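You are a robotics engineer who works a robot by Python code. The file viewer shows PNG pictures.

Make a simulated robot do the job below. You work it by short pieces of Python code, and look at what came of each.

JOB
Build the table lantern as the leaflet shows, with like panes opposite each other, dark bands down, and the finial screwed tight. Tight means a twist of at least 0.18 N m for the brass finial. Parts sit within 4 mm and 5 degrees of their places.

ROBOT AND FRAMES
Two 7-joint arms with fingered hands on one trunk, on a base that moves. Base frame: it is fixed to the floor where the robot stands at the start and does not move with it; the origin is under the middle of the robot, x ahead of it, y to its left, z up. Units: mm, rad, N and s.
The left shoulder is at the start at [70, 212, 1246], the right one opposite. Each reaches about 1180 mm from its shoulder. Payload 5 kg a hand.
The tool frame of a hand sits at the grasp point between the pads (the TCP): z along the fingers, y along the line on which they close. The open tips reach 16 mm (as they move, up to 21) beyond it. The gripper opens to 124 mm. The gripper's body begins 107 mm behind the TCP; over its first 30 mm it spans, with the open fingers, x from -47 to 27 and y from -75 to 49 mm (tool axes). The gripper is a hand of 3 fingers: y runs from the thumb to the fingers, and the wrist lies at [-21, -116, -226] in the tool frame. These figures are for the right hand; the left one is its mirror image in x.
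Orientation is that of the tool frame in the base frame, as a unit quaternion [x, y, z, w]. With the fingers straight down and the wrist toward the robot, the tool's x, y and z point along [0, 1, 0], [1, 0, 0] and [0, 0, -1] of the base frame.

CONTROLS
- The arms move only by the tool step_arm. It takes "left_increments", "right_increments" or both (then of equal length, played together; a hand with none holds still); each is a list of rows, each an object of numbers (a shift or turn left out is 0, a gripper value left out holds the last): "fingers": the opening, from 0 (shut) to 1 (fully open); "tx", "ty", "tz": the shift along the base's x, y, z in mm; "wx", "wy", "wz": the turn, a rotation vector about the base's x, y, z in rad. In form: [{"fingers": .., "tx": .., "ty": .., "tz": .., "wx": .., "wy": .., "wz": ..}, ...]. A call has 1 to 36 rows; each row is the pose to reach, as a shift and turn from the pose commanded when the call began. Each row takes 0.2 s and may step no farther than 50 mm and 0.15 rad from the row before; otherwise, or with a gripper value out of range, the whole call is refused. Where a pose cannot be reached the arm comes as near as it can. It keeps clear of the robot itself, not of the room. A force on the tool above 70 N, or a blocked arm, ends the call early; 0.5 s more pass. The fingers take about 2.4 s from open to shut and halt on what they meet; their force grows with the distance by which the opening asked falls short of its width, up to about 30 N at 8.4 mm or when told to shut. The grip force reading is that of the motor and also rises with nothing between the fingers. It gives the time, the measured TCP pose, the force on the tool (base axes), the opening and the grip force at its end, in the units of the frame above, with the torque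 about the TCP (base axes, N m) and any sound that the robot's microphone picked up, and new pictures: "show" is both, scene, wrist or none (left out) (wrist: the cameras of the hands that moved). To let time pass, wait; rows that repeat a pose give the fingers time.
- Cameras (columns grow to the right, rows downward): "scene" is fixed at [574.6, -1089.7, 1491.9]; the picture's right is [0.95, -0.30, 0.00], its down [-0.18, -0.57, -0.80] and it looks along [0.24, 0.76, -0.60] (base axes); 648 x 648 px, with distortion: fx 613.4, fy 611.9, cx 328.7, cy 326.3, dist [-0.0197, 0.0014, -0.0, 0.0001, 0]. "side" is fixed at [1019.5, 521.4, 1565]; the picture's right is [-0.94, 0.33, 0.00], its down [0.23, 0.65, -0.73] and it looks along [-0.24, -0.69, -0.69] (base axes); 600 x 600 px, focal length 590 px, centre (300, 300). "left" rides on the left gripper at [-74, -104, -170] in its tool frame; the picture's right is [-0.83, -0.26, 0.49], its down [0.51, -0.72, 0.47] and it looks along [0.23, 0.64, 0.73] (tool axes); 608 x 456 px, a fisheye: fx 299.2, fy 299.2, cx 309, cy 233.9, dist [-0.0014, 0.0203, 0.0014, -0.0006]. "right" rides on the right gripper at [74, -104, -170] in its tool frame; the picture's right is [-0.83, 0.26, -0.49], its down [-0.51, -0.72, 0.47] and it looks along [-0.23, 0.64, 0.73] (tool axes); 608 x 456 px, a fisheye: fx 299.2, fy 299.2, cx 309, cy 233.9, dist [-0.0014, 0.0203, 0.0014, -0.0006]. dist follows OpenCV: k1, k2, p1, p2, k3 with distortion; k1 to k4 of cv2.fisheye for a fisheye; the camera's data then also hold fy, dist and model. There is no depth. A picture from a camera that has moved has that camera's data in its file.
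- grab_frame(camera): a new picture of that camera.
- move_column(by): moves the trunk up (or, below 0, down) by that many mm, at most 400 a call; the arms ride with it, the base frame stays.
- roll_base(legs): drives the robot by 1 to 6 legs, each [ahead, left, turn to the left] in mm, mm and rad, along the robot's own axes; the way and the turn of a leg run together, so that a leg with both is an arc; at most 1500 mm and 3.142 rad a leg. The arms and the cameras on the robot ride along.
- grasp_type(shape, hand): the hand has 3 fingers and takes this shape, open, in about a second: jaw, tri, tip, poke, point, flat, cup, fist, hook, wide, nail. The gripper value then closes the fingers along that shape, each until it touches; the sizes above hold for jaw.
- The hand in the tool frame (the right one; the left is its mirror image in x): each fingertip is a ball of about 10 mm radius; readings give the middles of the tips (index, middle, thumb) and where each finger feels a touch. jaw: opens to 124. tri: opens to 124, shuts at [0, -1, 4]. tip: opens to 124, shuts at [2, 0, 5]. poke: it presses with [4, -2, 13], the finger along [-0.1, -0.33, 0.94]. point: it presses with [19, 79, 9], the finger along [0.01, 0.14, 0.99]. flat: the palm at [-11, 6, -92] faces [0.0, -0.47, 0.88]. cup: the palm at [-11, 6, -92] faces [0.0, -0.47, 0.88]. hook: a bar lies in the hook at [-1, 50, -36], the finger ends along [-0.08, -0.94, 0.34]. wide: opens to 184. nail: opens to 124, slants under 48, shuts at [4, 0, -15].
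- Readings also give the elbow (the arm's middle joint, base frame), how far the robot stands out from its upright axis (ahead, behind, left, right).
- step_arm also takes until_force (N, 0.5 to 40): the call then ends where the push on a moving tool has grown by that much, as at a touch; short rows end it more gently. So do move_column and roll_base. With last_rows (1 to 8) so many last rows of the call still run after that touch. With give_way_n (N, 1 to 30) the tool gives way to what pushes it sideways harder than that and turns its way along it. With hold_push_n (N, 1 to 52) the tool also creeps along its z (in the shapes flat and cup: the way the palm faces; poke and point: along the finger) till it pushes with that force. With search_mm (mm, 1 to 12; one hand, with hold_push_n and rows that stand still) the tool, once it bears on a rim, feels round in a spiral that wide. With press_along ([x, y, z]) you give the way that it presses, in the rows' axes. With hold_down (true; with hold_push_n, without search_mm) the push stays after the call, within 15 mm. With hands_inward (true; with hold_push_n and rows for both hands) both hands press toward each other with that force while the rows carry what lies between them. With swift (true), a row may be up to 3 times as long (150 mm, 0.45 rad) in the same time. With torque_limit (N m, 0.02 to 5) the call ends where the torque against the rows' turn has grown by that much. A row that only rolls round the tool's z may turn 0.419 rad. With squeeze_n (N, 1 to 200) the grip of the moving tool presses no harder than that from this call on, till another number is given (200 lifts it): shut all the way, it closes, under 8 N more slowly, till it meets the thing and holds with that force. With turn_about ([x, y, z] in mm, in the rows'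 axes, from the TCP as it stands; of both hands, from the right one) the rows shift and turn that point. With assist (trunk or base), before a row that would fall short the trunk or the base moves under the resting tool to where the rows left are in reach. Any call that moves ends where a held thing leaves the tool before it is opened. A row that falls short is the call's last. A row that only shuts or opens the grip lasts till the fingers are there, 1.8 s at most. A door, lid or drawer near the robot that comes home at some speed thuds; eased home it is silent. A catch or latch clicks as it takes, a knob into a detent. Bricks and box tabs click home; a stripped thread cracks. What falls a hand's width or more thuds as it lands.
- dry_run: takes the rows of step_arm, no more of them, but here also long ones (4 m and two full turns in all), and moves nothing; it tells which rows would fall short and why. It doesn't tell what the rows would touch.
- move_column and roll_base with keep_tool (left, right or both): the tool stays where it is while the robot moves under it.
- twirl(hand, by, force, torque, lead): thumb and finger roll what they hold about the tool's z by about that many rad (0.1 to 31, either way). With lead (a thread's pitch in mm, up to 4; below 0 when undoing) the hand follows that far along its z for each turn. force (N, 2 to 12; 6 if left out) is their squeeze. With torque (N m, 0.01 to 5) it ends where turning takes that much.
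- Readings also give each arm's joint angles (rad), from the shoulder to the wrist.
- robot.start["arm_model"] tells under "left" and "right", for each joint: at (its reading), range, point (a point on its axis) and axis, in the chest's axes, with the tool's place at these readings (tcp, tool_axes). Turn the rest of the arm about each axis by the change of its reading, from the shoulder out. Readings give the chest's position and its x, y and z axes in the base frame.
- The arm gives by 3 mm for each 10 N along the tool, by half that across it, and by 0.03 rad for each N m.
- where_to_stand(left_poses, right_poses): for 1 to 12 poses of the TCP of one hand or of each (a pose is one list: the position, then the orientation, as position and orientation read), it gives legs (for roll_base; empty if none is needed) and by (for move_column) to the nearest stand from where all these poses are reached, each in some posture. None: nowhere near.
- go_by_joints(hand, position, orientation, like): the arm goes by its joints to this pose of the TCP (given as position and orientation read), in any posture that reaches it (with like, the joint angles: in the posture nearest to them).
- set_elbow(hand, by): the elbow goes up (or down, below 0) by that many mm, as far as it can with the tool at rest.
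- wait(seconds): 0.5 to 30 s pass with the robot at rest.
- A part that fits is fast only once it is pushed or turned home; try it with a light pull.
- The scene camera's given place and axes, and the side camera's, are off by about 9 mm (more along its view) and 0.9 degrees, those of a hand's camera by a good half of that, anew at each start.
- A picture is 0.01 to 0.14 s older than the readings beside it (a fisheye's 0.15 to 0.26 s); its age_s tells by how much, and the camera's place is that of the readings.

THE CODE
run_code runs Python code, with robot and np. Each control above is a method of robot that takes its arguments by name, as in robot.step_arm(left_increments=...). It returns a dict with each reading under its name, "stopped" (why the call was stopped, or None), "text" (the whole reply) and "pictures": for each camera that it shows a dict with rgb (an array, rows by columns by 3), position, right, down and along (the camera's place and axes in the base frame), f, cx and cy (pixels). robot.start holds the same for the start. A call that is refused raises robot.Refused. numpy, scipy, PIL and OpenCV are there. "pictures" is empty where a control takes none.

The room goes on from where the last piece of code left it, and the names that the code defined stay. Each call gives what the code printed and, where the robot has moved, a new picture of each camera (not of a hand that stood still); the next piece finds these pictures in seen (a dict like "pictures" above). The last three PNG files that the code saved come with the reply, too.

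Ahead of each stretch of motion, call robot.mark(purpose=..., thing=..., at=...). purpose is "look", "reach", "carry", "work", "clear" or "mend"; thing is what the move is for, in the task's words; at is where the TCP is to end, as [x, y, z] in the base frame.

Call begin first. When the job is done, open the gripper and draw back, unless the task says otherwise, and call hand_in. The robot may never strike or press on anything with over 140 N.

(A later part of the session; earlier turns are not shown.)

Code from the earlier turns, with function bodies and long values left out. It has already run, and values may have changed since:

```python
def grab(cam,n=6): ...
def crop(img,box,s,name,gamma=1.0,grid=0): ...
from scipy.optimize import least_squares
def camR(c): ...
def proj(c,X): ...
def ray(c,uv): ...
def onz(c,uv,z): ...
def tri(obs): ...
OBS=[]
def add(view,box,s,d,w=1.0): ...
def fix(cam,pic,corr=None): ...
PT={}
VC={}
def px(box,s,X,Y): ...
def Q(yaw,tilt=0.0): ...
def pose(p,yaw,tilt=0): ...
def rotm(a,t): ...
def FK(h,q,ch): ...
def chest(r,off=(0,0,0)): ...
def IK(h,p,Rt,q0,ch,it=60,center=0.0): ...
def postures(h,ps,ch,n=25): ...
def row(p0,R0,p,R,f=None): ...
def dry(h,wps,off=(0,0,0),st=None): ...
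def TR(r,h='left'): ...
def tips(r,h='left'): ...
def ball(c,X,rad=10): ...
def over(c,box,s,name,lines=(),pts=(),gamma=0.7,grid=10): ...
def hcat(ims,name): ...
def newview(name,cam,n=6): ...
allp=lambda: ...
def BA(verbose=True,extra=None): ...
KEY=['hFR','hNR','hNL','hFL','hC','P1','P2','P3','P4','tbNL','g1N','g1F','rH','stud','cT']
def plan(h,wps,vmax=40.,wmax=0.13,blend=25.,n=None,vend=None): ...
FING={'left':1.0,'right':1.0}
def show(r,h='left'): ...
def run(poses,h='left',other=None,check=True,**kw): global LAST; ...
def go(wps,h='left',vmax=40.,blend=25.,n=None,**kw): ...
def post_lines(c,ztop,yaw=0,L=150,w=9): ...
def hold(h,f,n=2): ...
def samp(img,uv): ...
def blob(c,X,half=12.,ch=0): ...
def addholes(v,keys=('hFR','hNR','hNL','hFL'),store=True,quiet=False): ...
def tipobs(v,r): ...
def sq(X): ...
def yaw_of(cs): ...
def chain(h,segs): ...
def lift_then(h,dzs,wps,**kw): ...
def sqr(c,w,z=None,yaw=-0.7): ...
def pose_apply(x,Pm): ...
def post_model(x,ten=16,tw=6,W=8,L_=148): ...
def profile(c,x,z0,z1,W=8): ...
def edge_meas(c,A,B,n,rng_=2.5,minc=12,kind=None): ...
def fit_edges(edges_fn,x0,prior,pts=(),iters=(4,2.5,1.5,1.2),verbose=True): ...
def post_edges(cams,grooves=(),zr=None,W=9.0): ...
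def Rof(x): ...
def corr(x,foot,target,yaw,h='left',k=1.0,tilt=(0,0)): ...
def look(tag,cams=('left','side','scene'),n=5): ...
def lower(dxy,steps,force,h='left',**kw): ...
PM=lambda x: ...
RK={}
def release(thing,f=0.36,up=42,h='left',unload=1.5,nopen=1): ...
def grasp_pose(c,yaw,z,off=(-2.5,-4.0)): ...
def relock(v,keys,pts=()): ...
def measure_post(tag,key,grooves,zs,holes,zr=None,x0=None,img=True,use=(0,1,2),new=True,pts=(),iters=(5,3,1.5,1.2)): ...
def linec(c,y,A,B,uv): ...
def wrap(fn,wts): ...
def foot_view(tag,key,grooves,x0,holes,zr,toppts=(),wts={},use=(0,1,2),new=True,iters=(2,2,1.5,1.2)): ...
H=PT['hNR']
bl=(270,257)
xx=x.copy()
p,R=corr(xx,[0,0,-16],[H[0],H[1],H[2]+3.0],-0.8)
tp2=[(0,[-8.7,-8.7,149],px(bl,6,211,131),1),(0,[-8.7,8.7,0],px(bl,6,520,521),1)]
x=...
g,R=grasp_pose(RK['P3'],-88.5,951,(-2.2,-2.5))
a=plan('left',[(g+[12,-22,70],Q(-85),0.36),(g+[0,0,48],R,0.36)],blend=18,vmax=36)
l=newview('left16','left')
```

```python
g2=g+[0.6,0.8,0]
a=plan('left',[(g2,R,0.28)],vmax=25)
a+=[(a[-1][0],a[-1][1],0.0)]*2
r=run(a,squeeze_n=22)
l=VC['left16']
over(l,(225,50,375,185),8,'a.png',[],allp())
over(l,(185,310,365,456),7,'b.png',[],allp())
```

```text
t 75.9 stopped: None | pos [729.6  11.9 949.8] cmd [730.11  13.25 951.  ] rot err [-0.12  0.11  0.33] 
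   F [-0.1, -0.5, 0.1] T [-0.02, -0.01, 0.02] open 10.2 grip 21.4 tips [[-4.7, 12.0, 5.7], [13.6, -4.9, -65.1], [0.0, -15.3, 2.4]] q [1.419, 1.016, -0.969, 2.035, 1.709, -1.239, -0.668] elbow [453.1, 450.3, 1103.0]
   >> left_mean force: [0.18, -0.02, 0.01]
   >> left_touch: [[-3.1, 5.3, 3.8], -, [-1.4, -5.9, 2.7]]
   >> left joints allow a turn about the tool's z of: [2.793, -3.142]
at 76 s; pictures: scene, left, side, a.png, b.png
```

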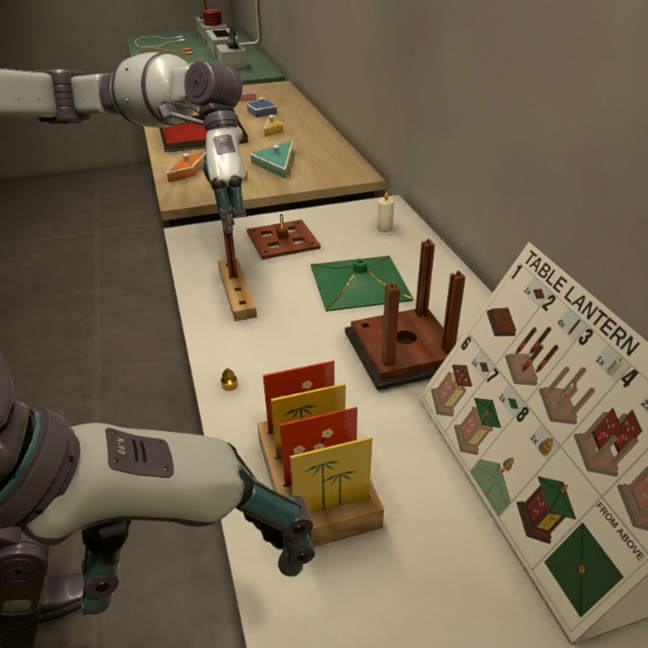

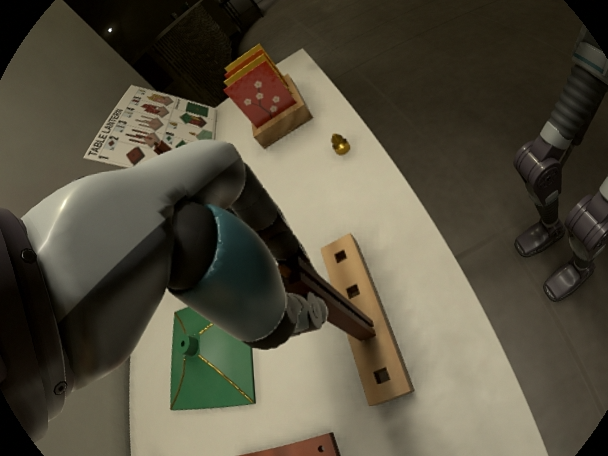

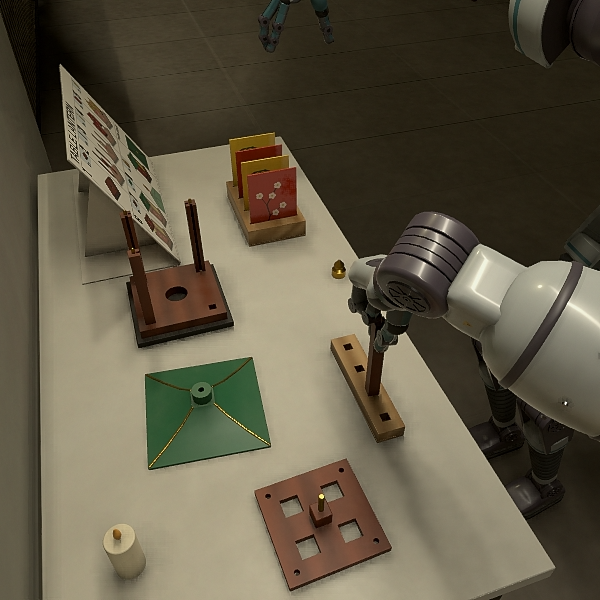

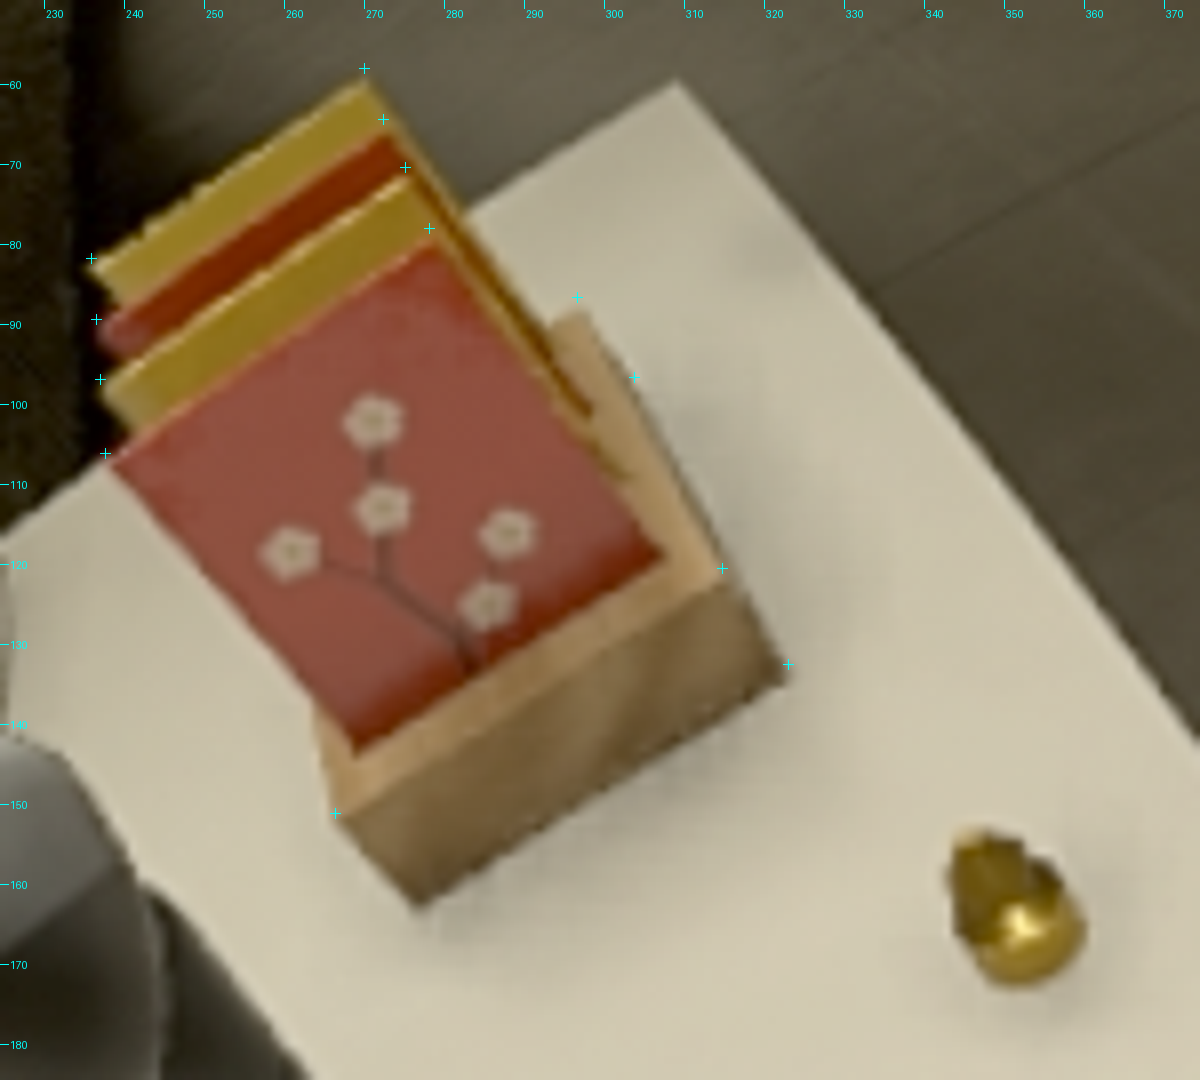

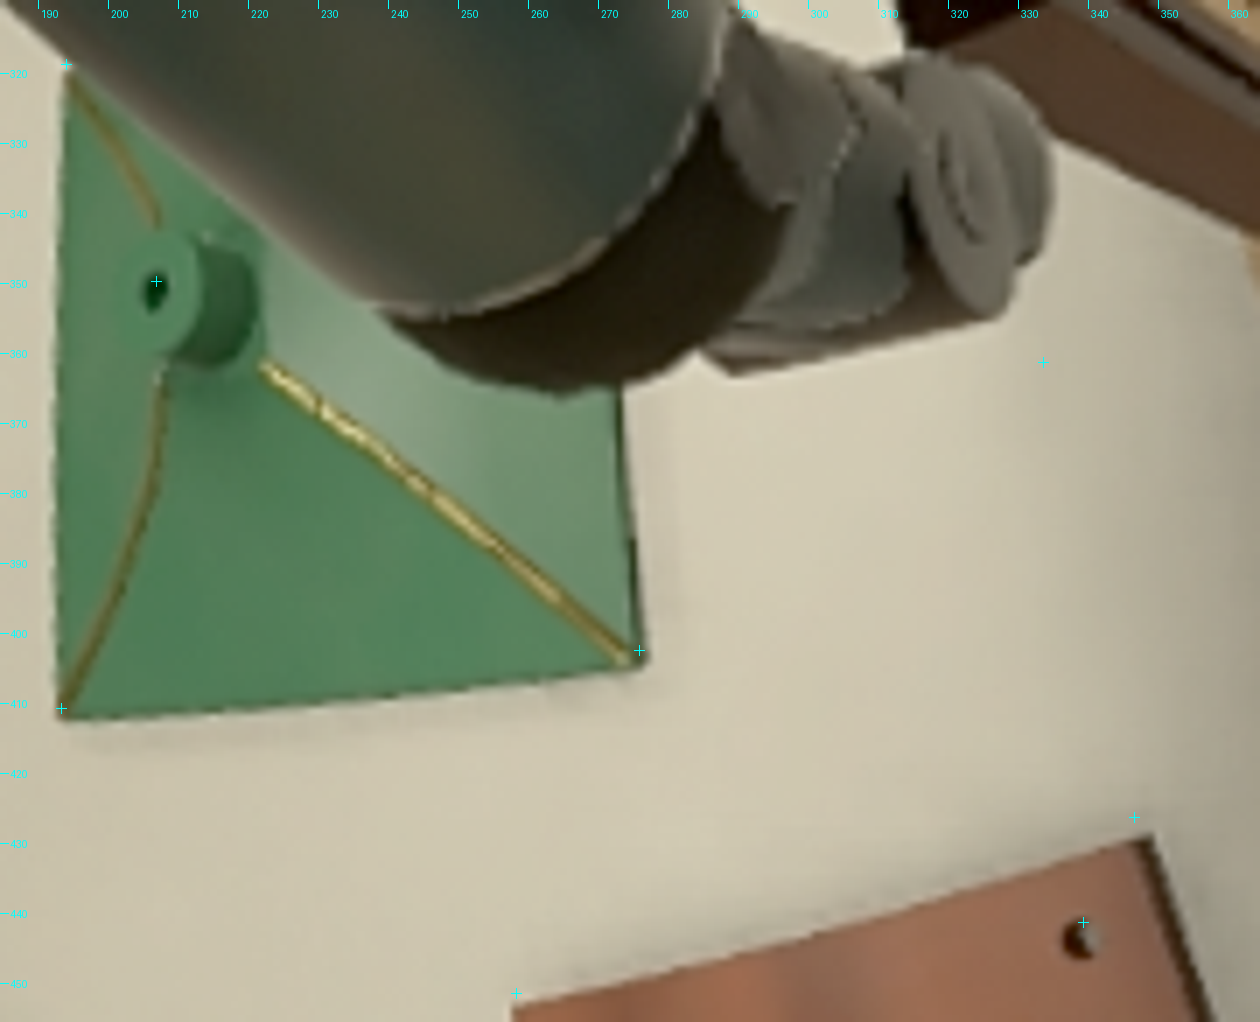

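```python
H=PT['hNL']; R=Q(1.5)
tgt=np.array([H[0]+2.0,H[1]+2.0,981.5])
robot.mark(purpose='carry',thing='fourth post',at=[tgt[0],tgt[1],959])
a=lift_then('left',[2,6,11,17,25],[([737,4,1000],Q(-85)),([905,-222,1005],Q(-3)),(tgt+[0,0,12],R),(tgt,R)],blend=16,vmax=36)
r=run(a)
x=foot_view('17','hNL',[(1,0),(0,-1)],[H[0],H[1],857,0,0,-0.02],('hNR',),[(14,60),(10,100),(14,95)],iters=(4,3,2,1.5,1.2))
```

```text
t 80.4 stopped: None | pos [ 918.  -242.6  980. ] cmd [ 920.52 -242.89  981.5 ] rot err [-0.33  0.16 -0.2 ] 
   F [1.0, 0.2, -0.3] T [-0.01, 0.0, 0.02] open 9.4 grip 22.1 tips [[-2.6, 12.0, 5.1], [12.0, -3.5, -70.3], [0.0, -15.3, 2.4]] q [1.658, 0.314, -1.183, 1.716, 0.623, -1.653, 1.187] elbow [649.7, 174.7, 1089.4]
   >> left_touch: [[-2.4, 6.0, 3.7], -, [-0.5, -6.7, 2.5]]
   >> left joints allow a turn about the tool's z of: [3.84, -1.92]
relock [-2.29 -3.36 -0.37] [ 0.18 -0.13  0.07] res [0.21 0.02]
fit [ 909.88 -250.73  857.01] tilt/yaw deg [-3.37  6.49 16.61] shape [-0.12 -0.02 -1.03] | sd [0.35 0.36 0.5 ] [0.42 0.3  1.72]
  edge res [(0, 20, -0.09, 0.55), (1, 25, 0.08, 0.18), (2, 18, -0.07, 0.44), (3, 22, -0.03, 0.6), (4, 13, 0.94, 0.48), (5, 18, 0.05, 0.53), (6, 25, 0.19, 0.45), (7, 5, -1.04, 1.34)]
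tenon - socket [-10.55  -6.83   5.62]
at 80 s; pictures: scene, left, side, a.png, b.png, c.png
```

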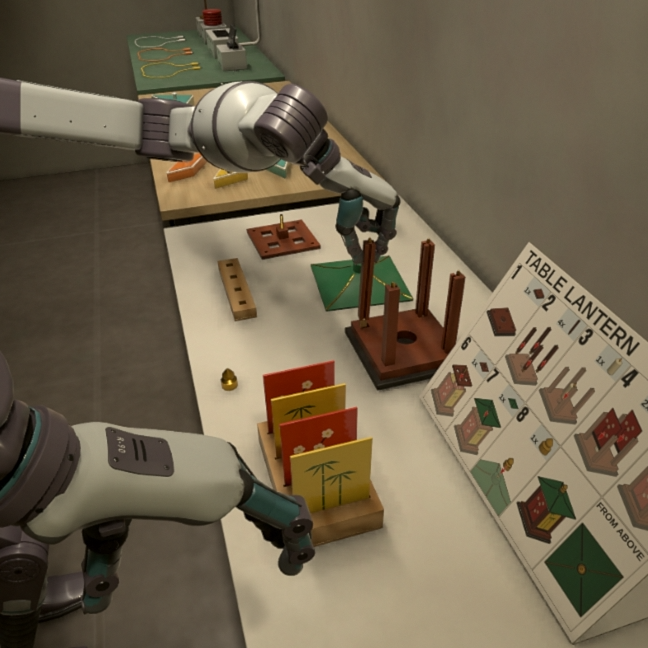

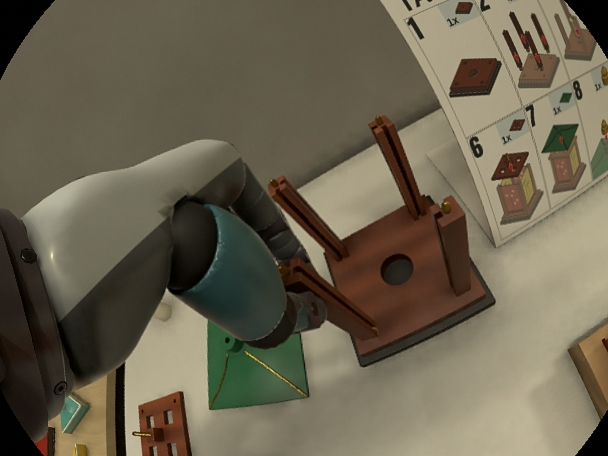

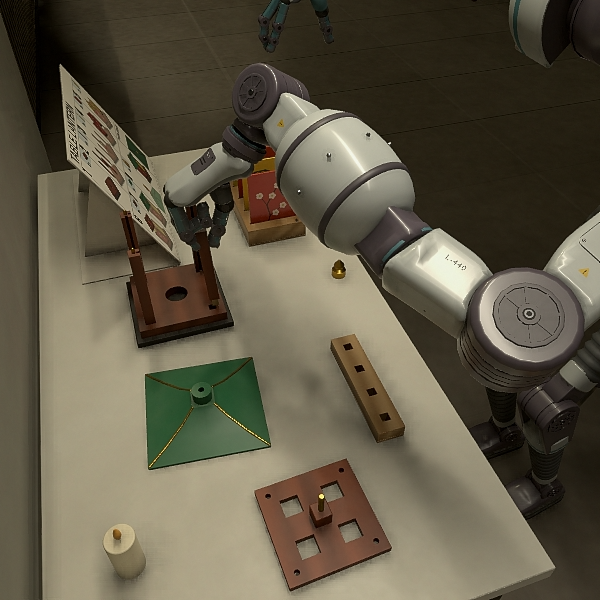

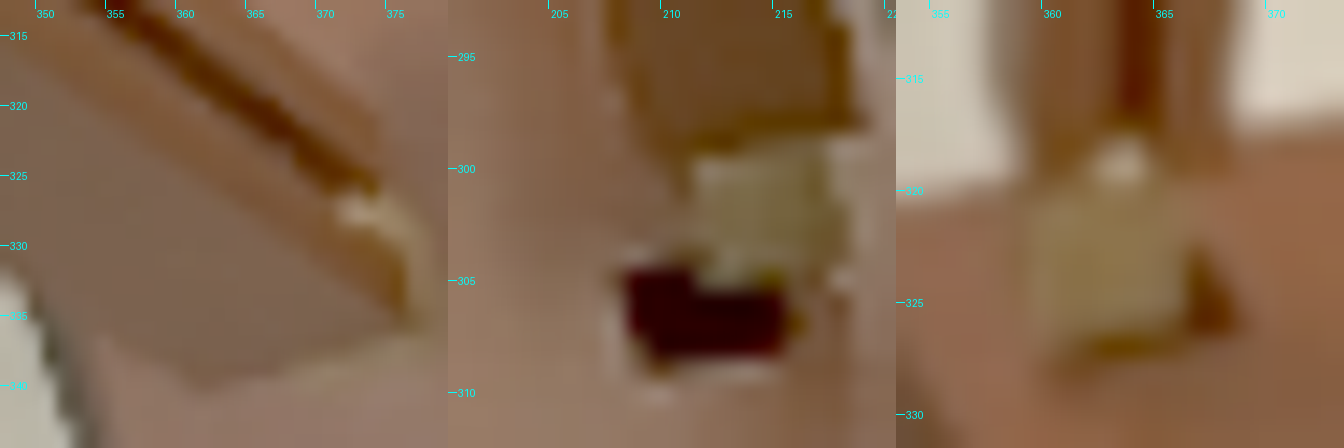

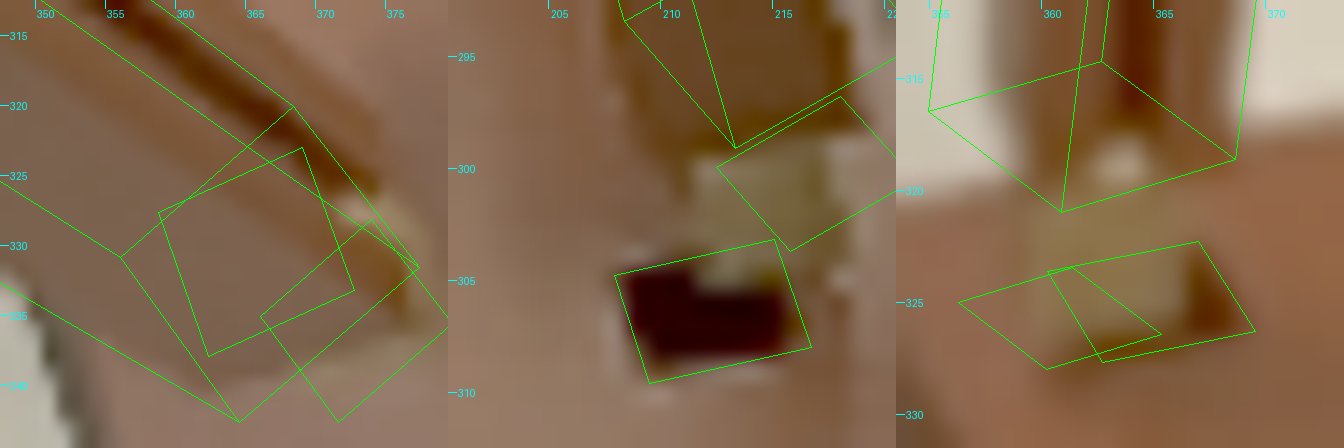

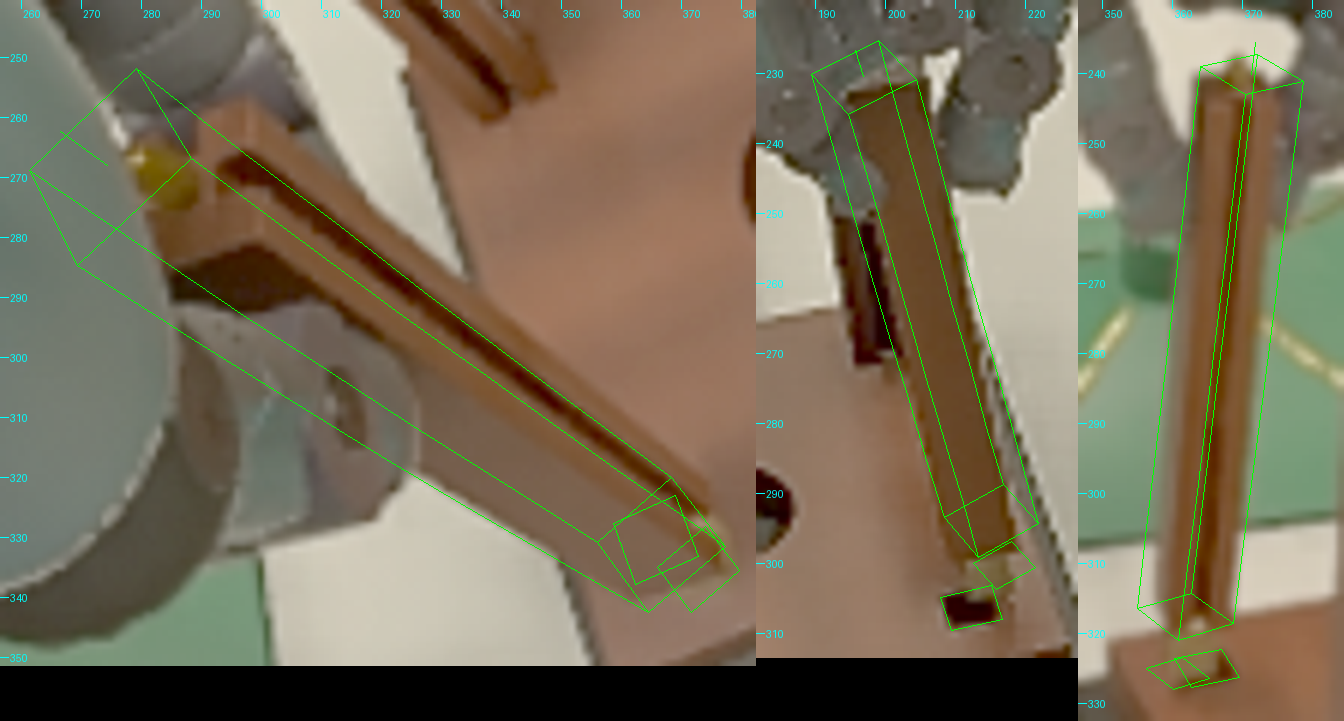

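```python
def init_pts(cams,pts,x0):
    s=least_squares(lambda y:np.r_[np.concatenate([(proj(cams[i],pose_apply(y,np.array([a],float)))[0]-b)*w for i,a,b,w in pts]),y[3:6]*5],x0)
    print('init',s.x[:3],np.degrees(s.x[3:]),s.fun); return s.x
cams=[relock('left17',('hC',)),VC['side17'],VC['scene17']]
tp=[(0,[8.7,-8.7,149],px((257,241),6,249,97),1),(0,[-8.7,-8.7,149],px((257,241),6,258,243),1),(0,[-8.7,8.7,0],px((348,313),14,205,390),1),(0,[-8.7,-8.7,0],px((348,313),14,408,318),1)]
tp_=tp+[(1,[-8.7,8.7,0],px((201,293),22.4,860-448,127),1),(1,[8.7,8.7,0],px((201,293),22.4,690-448,158),0.7),(2,[0,0,156],px((347,230),7,1240-1078,55),0.5)]
x=init_pts(cams,tp_,[H[0],H[1],857,0,0,0])
x=foot_view('17','hNL',[(1,0),(0,-1)],x,('hC',),[(14,60),(10,60),(14,95)],tp_,new=False,iters=(1.8,1.5,1.2))
```

```text
relock [-0.88 -0.11 -0.45] [ 0.01 -0.06  0.  ] res [0.03 0.04]
init [ 912.37 -248.    856.36] [-0.57  2.77 -8.67] [-0.28  0.43  0.22 -0.49 -0.57 -0.2   0.59  0.34  0.58 -0.12 -1.24  0.05 -0.52  0.33 -0.05  0.24 -0.76]
relock [-0.88 -0.11 -0.45] [ 0.01 -0.06  0.  ] res [0.03 0.04]
fit [ 913.64 -246.88  855.59] tilt/yaw deg [-0.31  2.59 -7.94] shape [ 0.18 -0.02 -0.02] | sd [0.21 0.18 0.62] [0.19 0.21 0.65]
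  edge res [(0, 19, 0.06, 0.53), (1, 25, -0.0, 0.03), (2, 15, -0.14, 0.08), (3, 25, 0.06, 0.12), (4, 19, 0.33, 0.42), (5, 19, 0.02, 0.09), (6, 25, -0.0, 0.18), (7, 15, 0.15, 0.18)]
  pt res [[-0.7, 0.2], [0.1, -1.0], [-1.6, -0.7], [-0.5, -0.3], [0.1, 0.7], [-2.2, 1.0], [-0.7, 0.9]]
tenon - socket [-5.65 -2.08  4.08]
at 80 s; pictures: a.png, b.png, c.png
```

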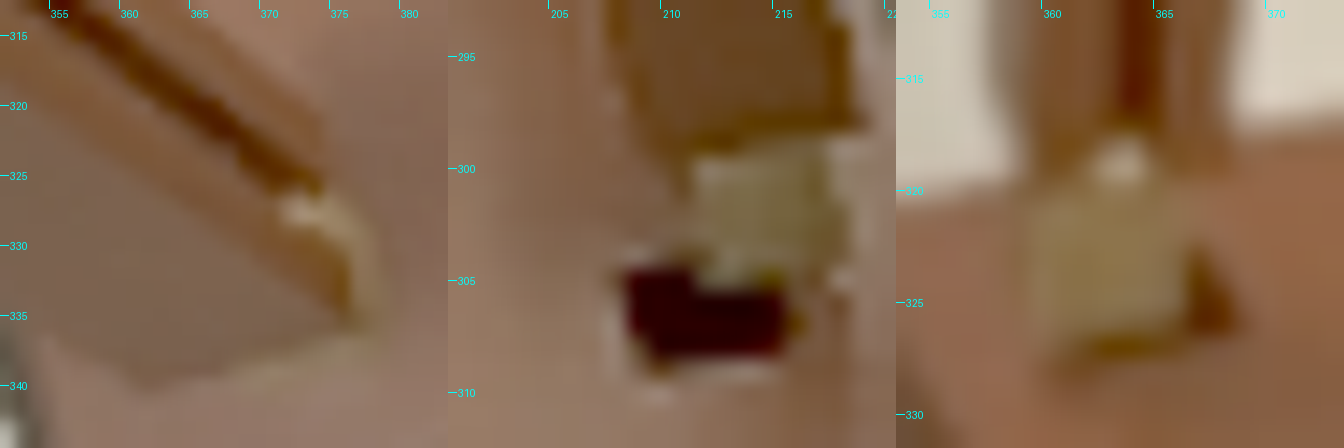

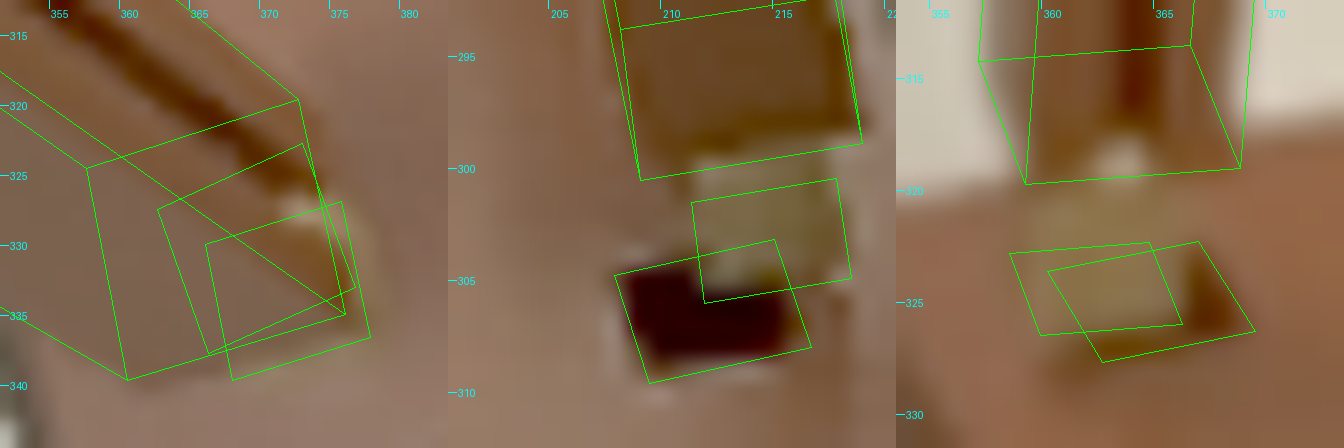

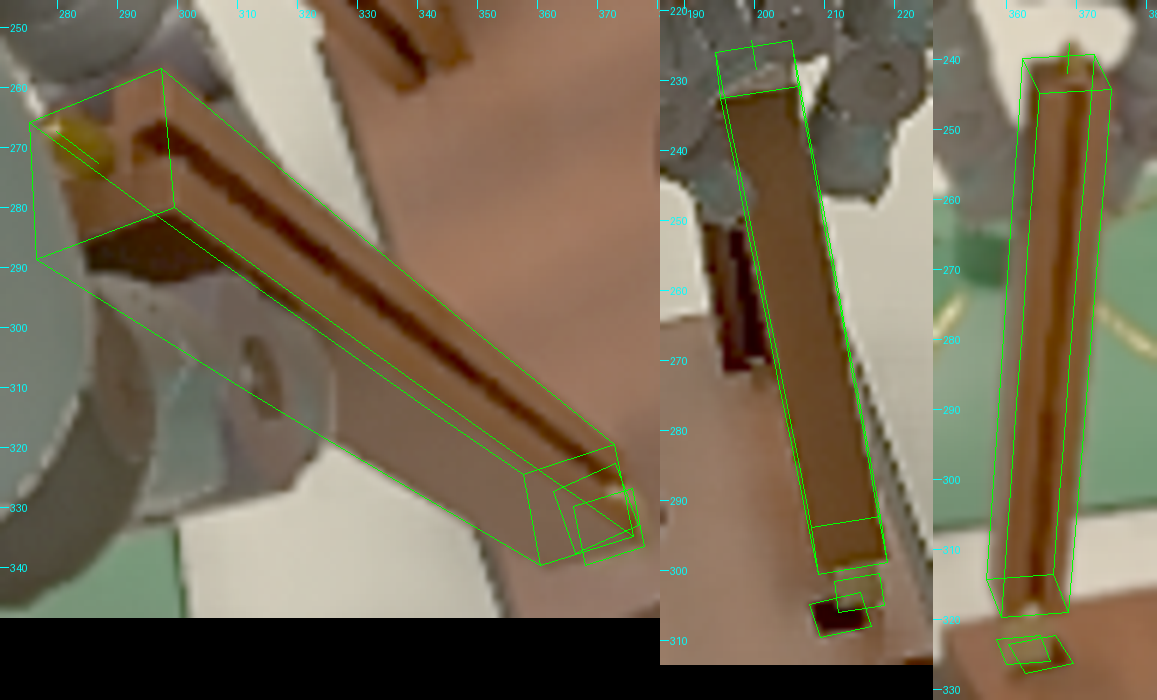

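```python
xx=x.copy(); xx[1]-=0.7; xx[2]+=0.2; xx[3]=np.radians(-0.45)
p,R=corr(xx,[0,0,-16],[H[0],H[1],H[2]+3.2],-0.8)
r=go([(p,R)],n=3)
x=foot_view('18','hNL',[(1,0),(0,-1)],[H[0],H[1],H[2]+19.2,0,0,-0.014],('hC',),[(14,60),(10,60),(14,95)],tp,iters=(2,1.5,1.2))
```

```text
foot now [ 912.92 -247.7   839.81] -> shift [ 5.6   2.81 -2.08] turn [ 0.61 -2.56  7.13]
t 81.3 stopped: None | pos [ 918.6 -241.   979.2] cmd [ 919.25 -241.08  979.65] rot err [-0.49 -0.15  0.11] 
   F [0.8, -0.3, -0.1] T [-0.03, -0.01, 0.0] open 9.3 grip 22.1 tips [[-2.6, 12.0, 5.1], [12.0, -3.5, -70.3], [0.0, -15.3, 2.4]] q [1.649, 0.297, -1.199, 1.731, 0.534, -1.73, 1.306] elbow [649.0, 166.2, 1082.7]
   >> left_touch: [[-2.9, 5.6, 4.4], -, [-1.8, -6.9, 2.7]]
   >> left joints allow a turn about the tool's z of: [4.014, -1.745]
relock [-0.93  0.06 -0.46] [-0.   -0.06 -0.01] res [0.02 0.05]
fit [ 920.36 -244.77  851.73] tilt/yaw deg [-0.3  -0.09 -0.63] shape [ 0.23 -0.01 -0.05] | sd [0.17 0.18 0.71] [0.22 0.21 0.7 ]
  edge res [(0, 24, 0.07, 0.38), (1, 25, 0.02, 0.05), (2, 15, -0.19, 0.06), (3, 22, 0.03, 0.28), (4, 25, 0.01, 0.16), (5, 23, -0.06, 0.1), (6, 25, 0.01, 0.09), (7, 15, -0.21, 0.1)]
  pt res [[-0.4, 0.3], [0.4, -1.1], [-0.9, -1.2], [-0.0, -0.8]]
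tenon - socket [1.86 0.03 0.2 ]
at 81 s; pictures: scene, left, side, a.png, b.png, c.png
```

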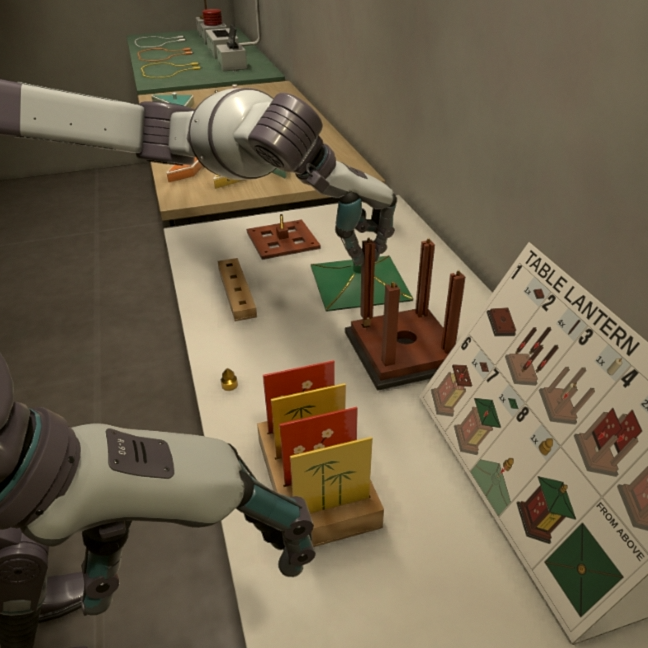

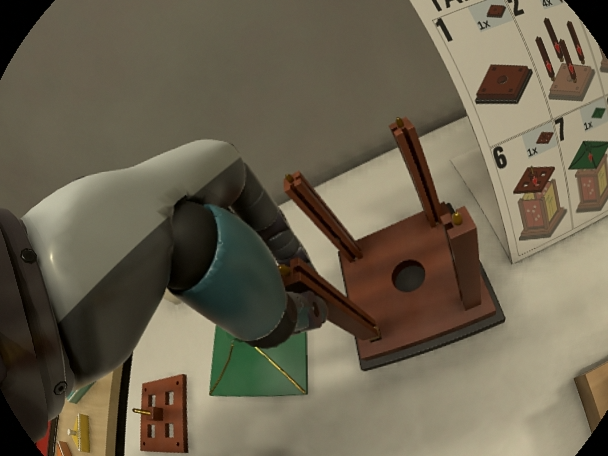

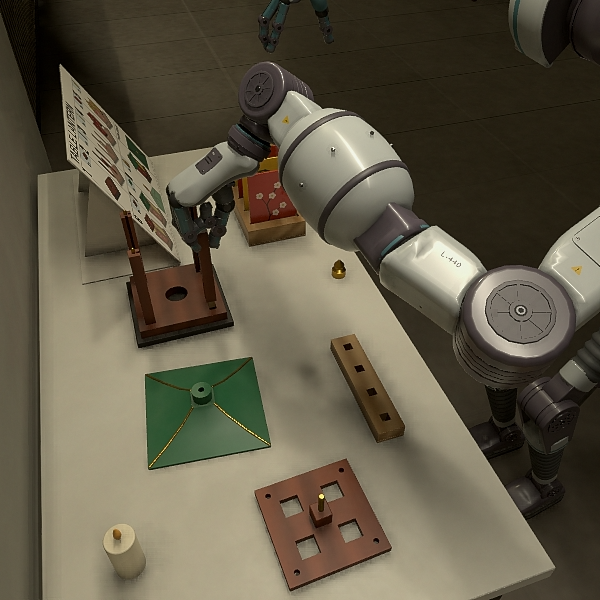

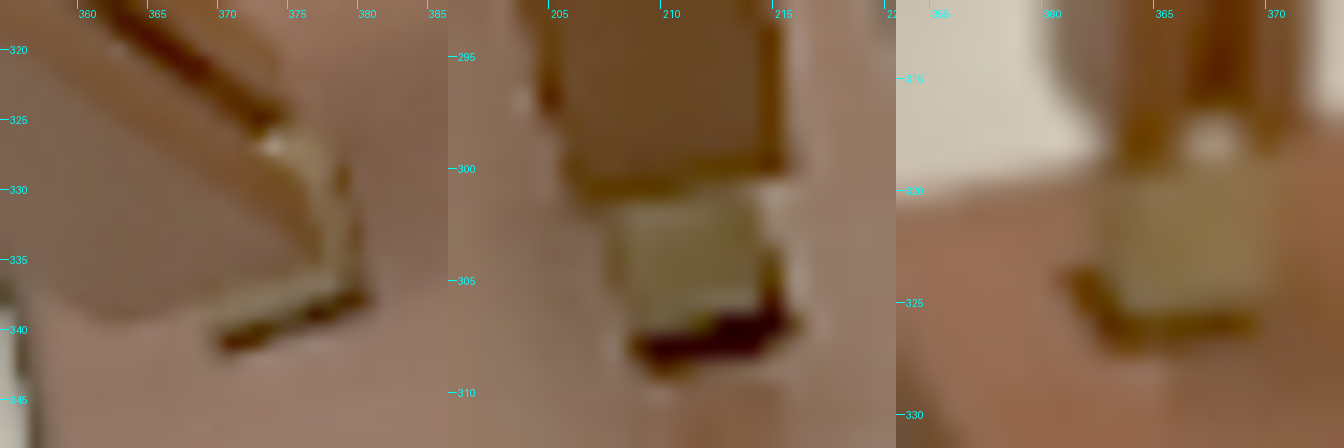

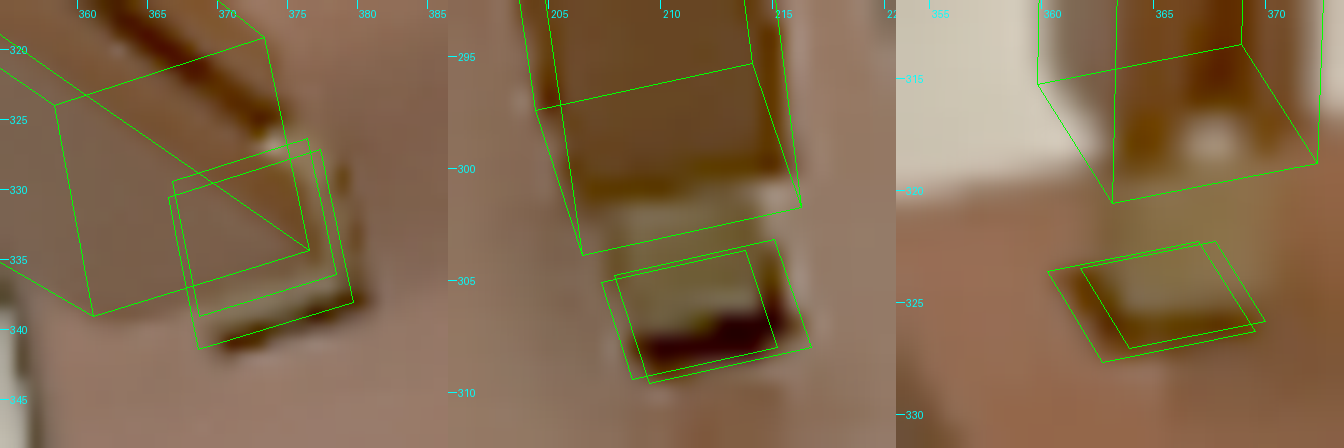

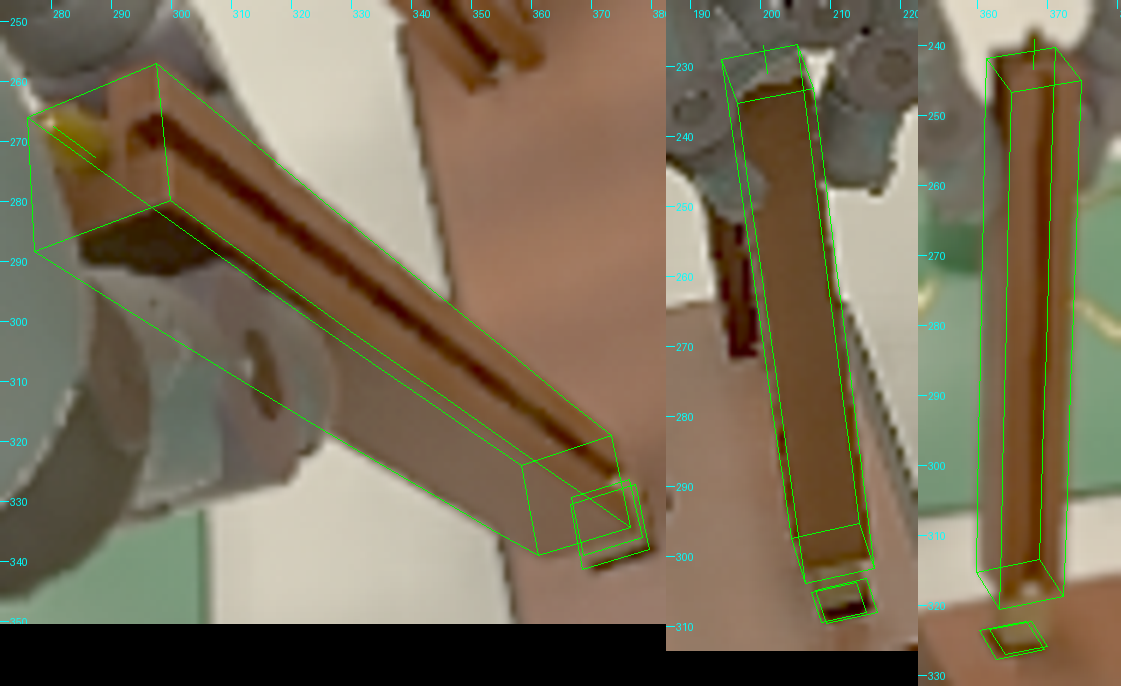

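```python
r=lower((-0.75,0.55),[0,0.8,1.8,2.8,3.8,4.8,6,8,11,14,17,19,21,23,25,26],5)
```

```text
t 84.9 stopped: stopped in row 15 (left hand): the force on the tool changed by as much as was asked; the commanded pose now lies on the row's line, as far along as the tool got | pos [ 918.9 -240.2  960.1] cmd [ 918.9 -240.2  960.1] rot err [0. 0. 0.] 
   F [0.4, -0.7, 1.7] T [0.0, 0.01, 0.0] open 9.4 grip 22.2 tips [[-3.7, 11.9, 5.3], [12.0, -3.5, -70.3], [0.0, -15.3, 2.4]] q [1.634, 0.3, -1.218, 1.723, 0.52, -1.705, 1.314] elbow [647.5, 168.4, 1075.9]
   >> left_touch: [[-3.0, 5.6, 3.6], -, [-2.3, -6.6, 3.7]]
   >> left joints allow a turn about the tool's z of: [4.014, -1.745]
   >> stopped in row 15 (left hand): the force on the tool changed by as much as was asked; the commanded pose now lies on the row's line, as far along as the tool got
went down 19.100000000000023
at 85 s; pictures: scene, left, side
```

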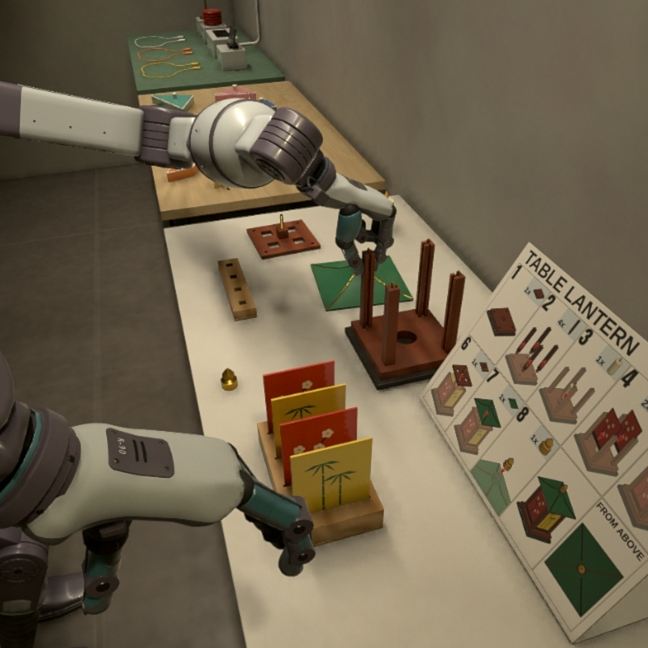

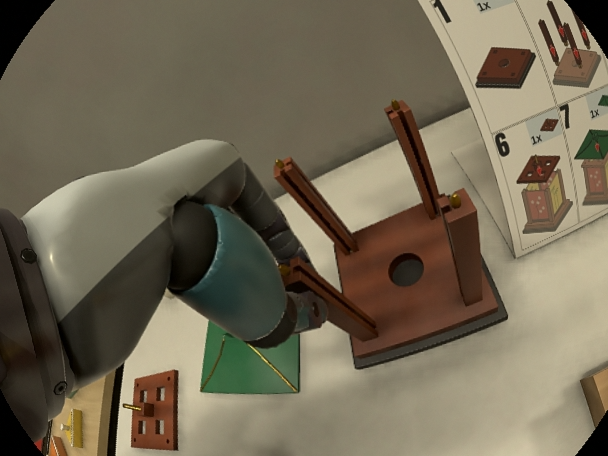

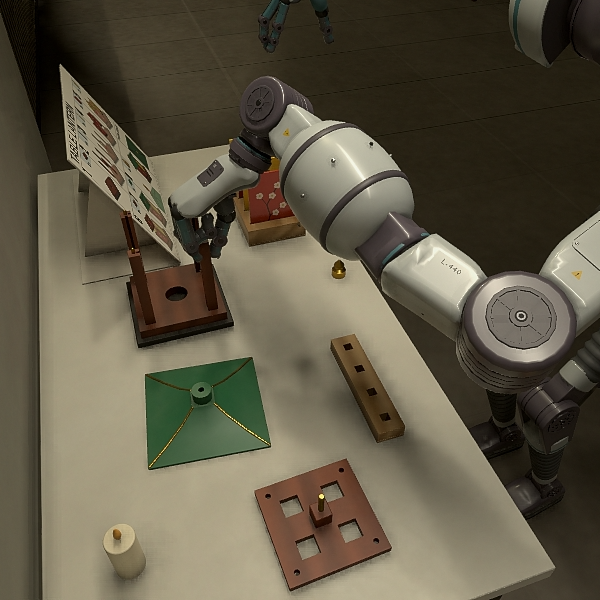

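```python
PT_old={k:v.copy() for k,v in PT.items()}
add('left16',(225,50),8,dict(g4N=(365,78),g4F=(87,268),g3N=(386,128),g3F=(95,328),g2N=(405,175),g2F=(98,389),g1N=(431,238),g1F=(106,462),kNL=(724,578),kFL=(337,819),tkNL=(790,678),kNR=(582,309)))
add('left16',(185,310),7,dict(rH=(155,291),rFL=(57,719),rNL=(637,667),phNR=(1081,938),pNR=(1135,836),pFR=(511,1007)))
add('left16',(280,270),8,dict(P3=(288,258)),0.5)
for v,ks in (('left6',('hFR','hNR','hNL')),('left7',('hFR','hNR','hNL')),('left14',('hNR','hNL')),('left9',('hFR','hNR','hNL'))): addholes(v,ks,quiet=True)
for v in ('left5','left6','left7','left10','left11','left12','left13','left17','left18','left1','left2','left4','side0','scene0'):
    OBS[:]=[o for o in OBS if not(o[0]==v and o[1]=='hC')]; OBS.append((v,'hC',proj(VC[v],blob(VC[v],PT['hC'],27.))[0],1.0))
for v in ('left10','left11','left12','left13'): addholes(v,('hNR',),quiet=True)
OBS[:]=[o for o in OBS if o[0] not in('left17','left18')]
def sq2(X): return sq(X)+list((X['hC']-(X['hFR']+X['hFL']+X['hNR']+X['hNL'])/4)[:2]/0.1)
BA(KEY+['g2N','g2F','g3N','g3F','g4N','g4F'],sq2)
```

```text
side [-5.14  5.    4.02] [-0.09 -0.03  0.08]
scene [  7.34 -10.85  14.83] [-0.34 -0.05 -0.79]
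left [-0.55  3.28  2.52] [ 0.03 -0.11  0.2 ]
right [-2.48 -1.47 -6.78] [-0.05 -0.32  0.54]
side0 rms 0.27 [] 
scene0 rms 0.36 [] 
left0 rms 0.39 [] [ 0.6  -1.26  0.48  0.04  0.01  0.01]
right0 rms 0.34 [] [ 0.58  0.13  0.24  0.02  0.   -0.01]
left1 rms 0.22 [] [-0.53  0.51  0.46  0.02 -0.02 -0.02]
right1 rms 0.20 [] [-0.65  0.07 -0.17  0.01  0.    0.  ]
left2 rms 0.18 [] [ 0.21 -0.03 -0.07 -0.01 -0.02  0.01]
left3 rms 0.07 [] [ 0.27  0.69  0.25 -0.02  0.02 -0.07]
left4 rms 0.06 [] [-0.1  -0.84  0.53  0.05  0.03  0.05]
left5 rms 0.41 [] [ 0.47 -0.73  0.09  0.03  0.03 -0.11]
left6 rms 0.32 [] [-0.74 -0.42 -0.52  0.02 -0.04  0.11]
left7 rms 0.29 [] [ 1.15  0.1  -0.78 -0.    0.05 -0.07]
left8 rms 0.06 [] [-0.33 -0.39 -0.15  0.01 -0.03  0.03]
left9 rms 0.10 [] [-0.42  0.92 -1.17 -0.08 -0.07 -0.03]
left10 rms 0.23 [] [-0.35  0.16 -0.18 -0.   -0.02 -0.  ]
left11 rms 0.35 [] [-0.5   0.28 -0.08 -0.01 -0.03  0.01]
left12 rms 0.28 [] [ 1.12 -0.99 -0.24  0.05  0.04  0.03]
left13 rms 0.52 [] [ 0.13  1.64  0.16 -0.05  0.    0.03]
left14 rms 0.37 [] [-0.98  0.23  0.85 -0.06 -0.03  0.01]
left16 rms 0.29 [] [ 0.03 -0.08  0.13  0.07 -0.02 -0.02]
tbNL [ 892.54 -216.75  801.82] [0.82 0.72 1.29]
hFR [1029.35 -355.82  833.45] [0.71 0.59 1.17]
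hC [ 974.85 -300.02  833.43] [0.68 0.56 1.16]
rH [980.48 -56.03 850.12] [0.67 0.58 1.2 ]
cT [1121.9   150.4   873.29] [0.82 0.72 1.32]
stud [874.21 174.93 866.13] [0.76 0.68 1.32]
P4 [729.51  64.43 981.97] [0.69 0.62 1.18]
P3 [728.84  15.06 982.  ] [0.65 0.58 1.18]
P2 [728.2  -35.04 982.02] [0.68 0.6  1.18]
P1 [726.86 -84.59 982.03] [0.68 0.59 1.18]
g1N [ 691.25 -456.07  952.68] [0.87 0.77 1.23]
g1F [ 790.43 -457.4   952.61] [0.86 0.75 1.23]
g2N [ 689.77 -505.63  952.7 ] [0.9  0.78 1.24]
g2F [ 789.56 -507.18  952.66] [0.89 0.75 1.23]
g3N [ 689.18 -552.06  952.64] [0.94 0.79 1.24]
g3F [ 788.73 -553.42  952.65] [0.93 0.8  1.24]
g4N [ 687.52 -605.62  952.71] [0.98 0.86 1.24]
g4F [ 788.2  -607.55  952.66] [0.98 0.83 1.24]
hNR [ 919.01 -354.56  833.27] [0.7  0.56 1.16]
hNL [ 920.33 -244.48  833.39] [0.66 0.54 1.16]
hFL [1030.63 -245.81  833.41] [0.67 0.57 1.16]
at 85 s; pictures: none, as the robot has not moved
```

```python
r=release('fourth post',up=62,unload=0.8)
C=PT['cT']; R=Q(0)
g=np.array([C[0]+1.5,C[1]-3.0,864.0])
robot.mark(purpose='reach',thing='candle',at=g.tolist())
r=robot.grasp_type(shape='jaw',hand='left'); LAST=r; FING['left']=1.0
a=plan('left',[([960,-130,1024],R,0.9),(g+[-10,-20,90],R,0.6),(g+[0,0,50],R,0.55)],blend=25,vmax=40)
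r=run(a)
l=newview('left19','left')
def circ(c,rad,z=None):
    t=np.linspace(0,2*np.pi,48); return np.c_[c[0]+rad*np.cos(t),c[1]+rad*np.sin(t),np.full(48,c[2] if z is None else z)]
over(l,(250,220,420,380),7,'a.png',[circ(C,19),circ(C,19,802)],[C,C+[0,0,16]])
over(l,(0,0,608,456),2,'b.png',[],allp())
```

```text
t 87.8 stopped: None | pos [ 918.5 -240.  1019.2] cmd [ 918.9 -240.2 1022.1] rot err [ 0.01 -0.16 -0.  ] 
   F [0.0, -0.4, 0.4] T [0.02, 0.0, 0.01] open 45.0 grip 0.0 tips [[-0.6, 32.1, 5.0], [12.2, -3.8, -57.2], [-0.2, -32.6, 2.9]] q [1.693, 0.286, -1.171, 1.733, 0.574, -1.772, 1.288] elbow [658.2, 162.5, 1105.9]
   >> left joints allow a turn about the tool's z of: [4.014, -1.745]
t 92.2 stopped: None | pos [1121.   147.   913.5] cmd [1123.4  147.4  914. ] rot err [0.16 0.16 0.  ] 
   F [0.0, -0.3, 0.3] T [0.0, 0.0, -0.03] open 68.2 grip 0.2 tips [[-8.0, 43.4, 5.0], [14.8, 44.5, 5.4], [0.1, -45.8, 2.9]] q [1.621, 0.632, -1.035, 1.161, 0.874, -1.1, 0.471] elbow [590.3, 314.4, 1104.4]
   >> left joints allow a turn about the tool's z of: [1.222, -1.745]
at 92 s; pictures: scene, left, side, a.png, b.png
```

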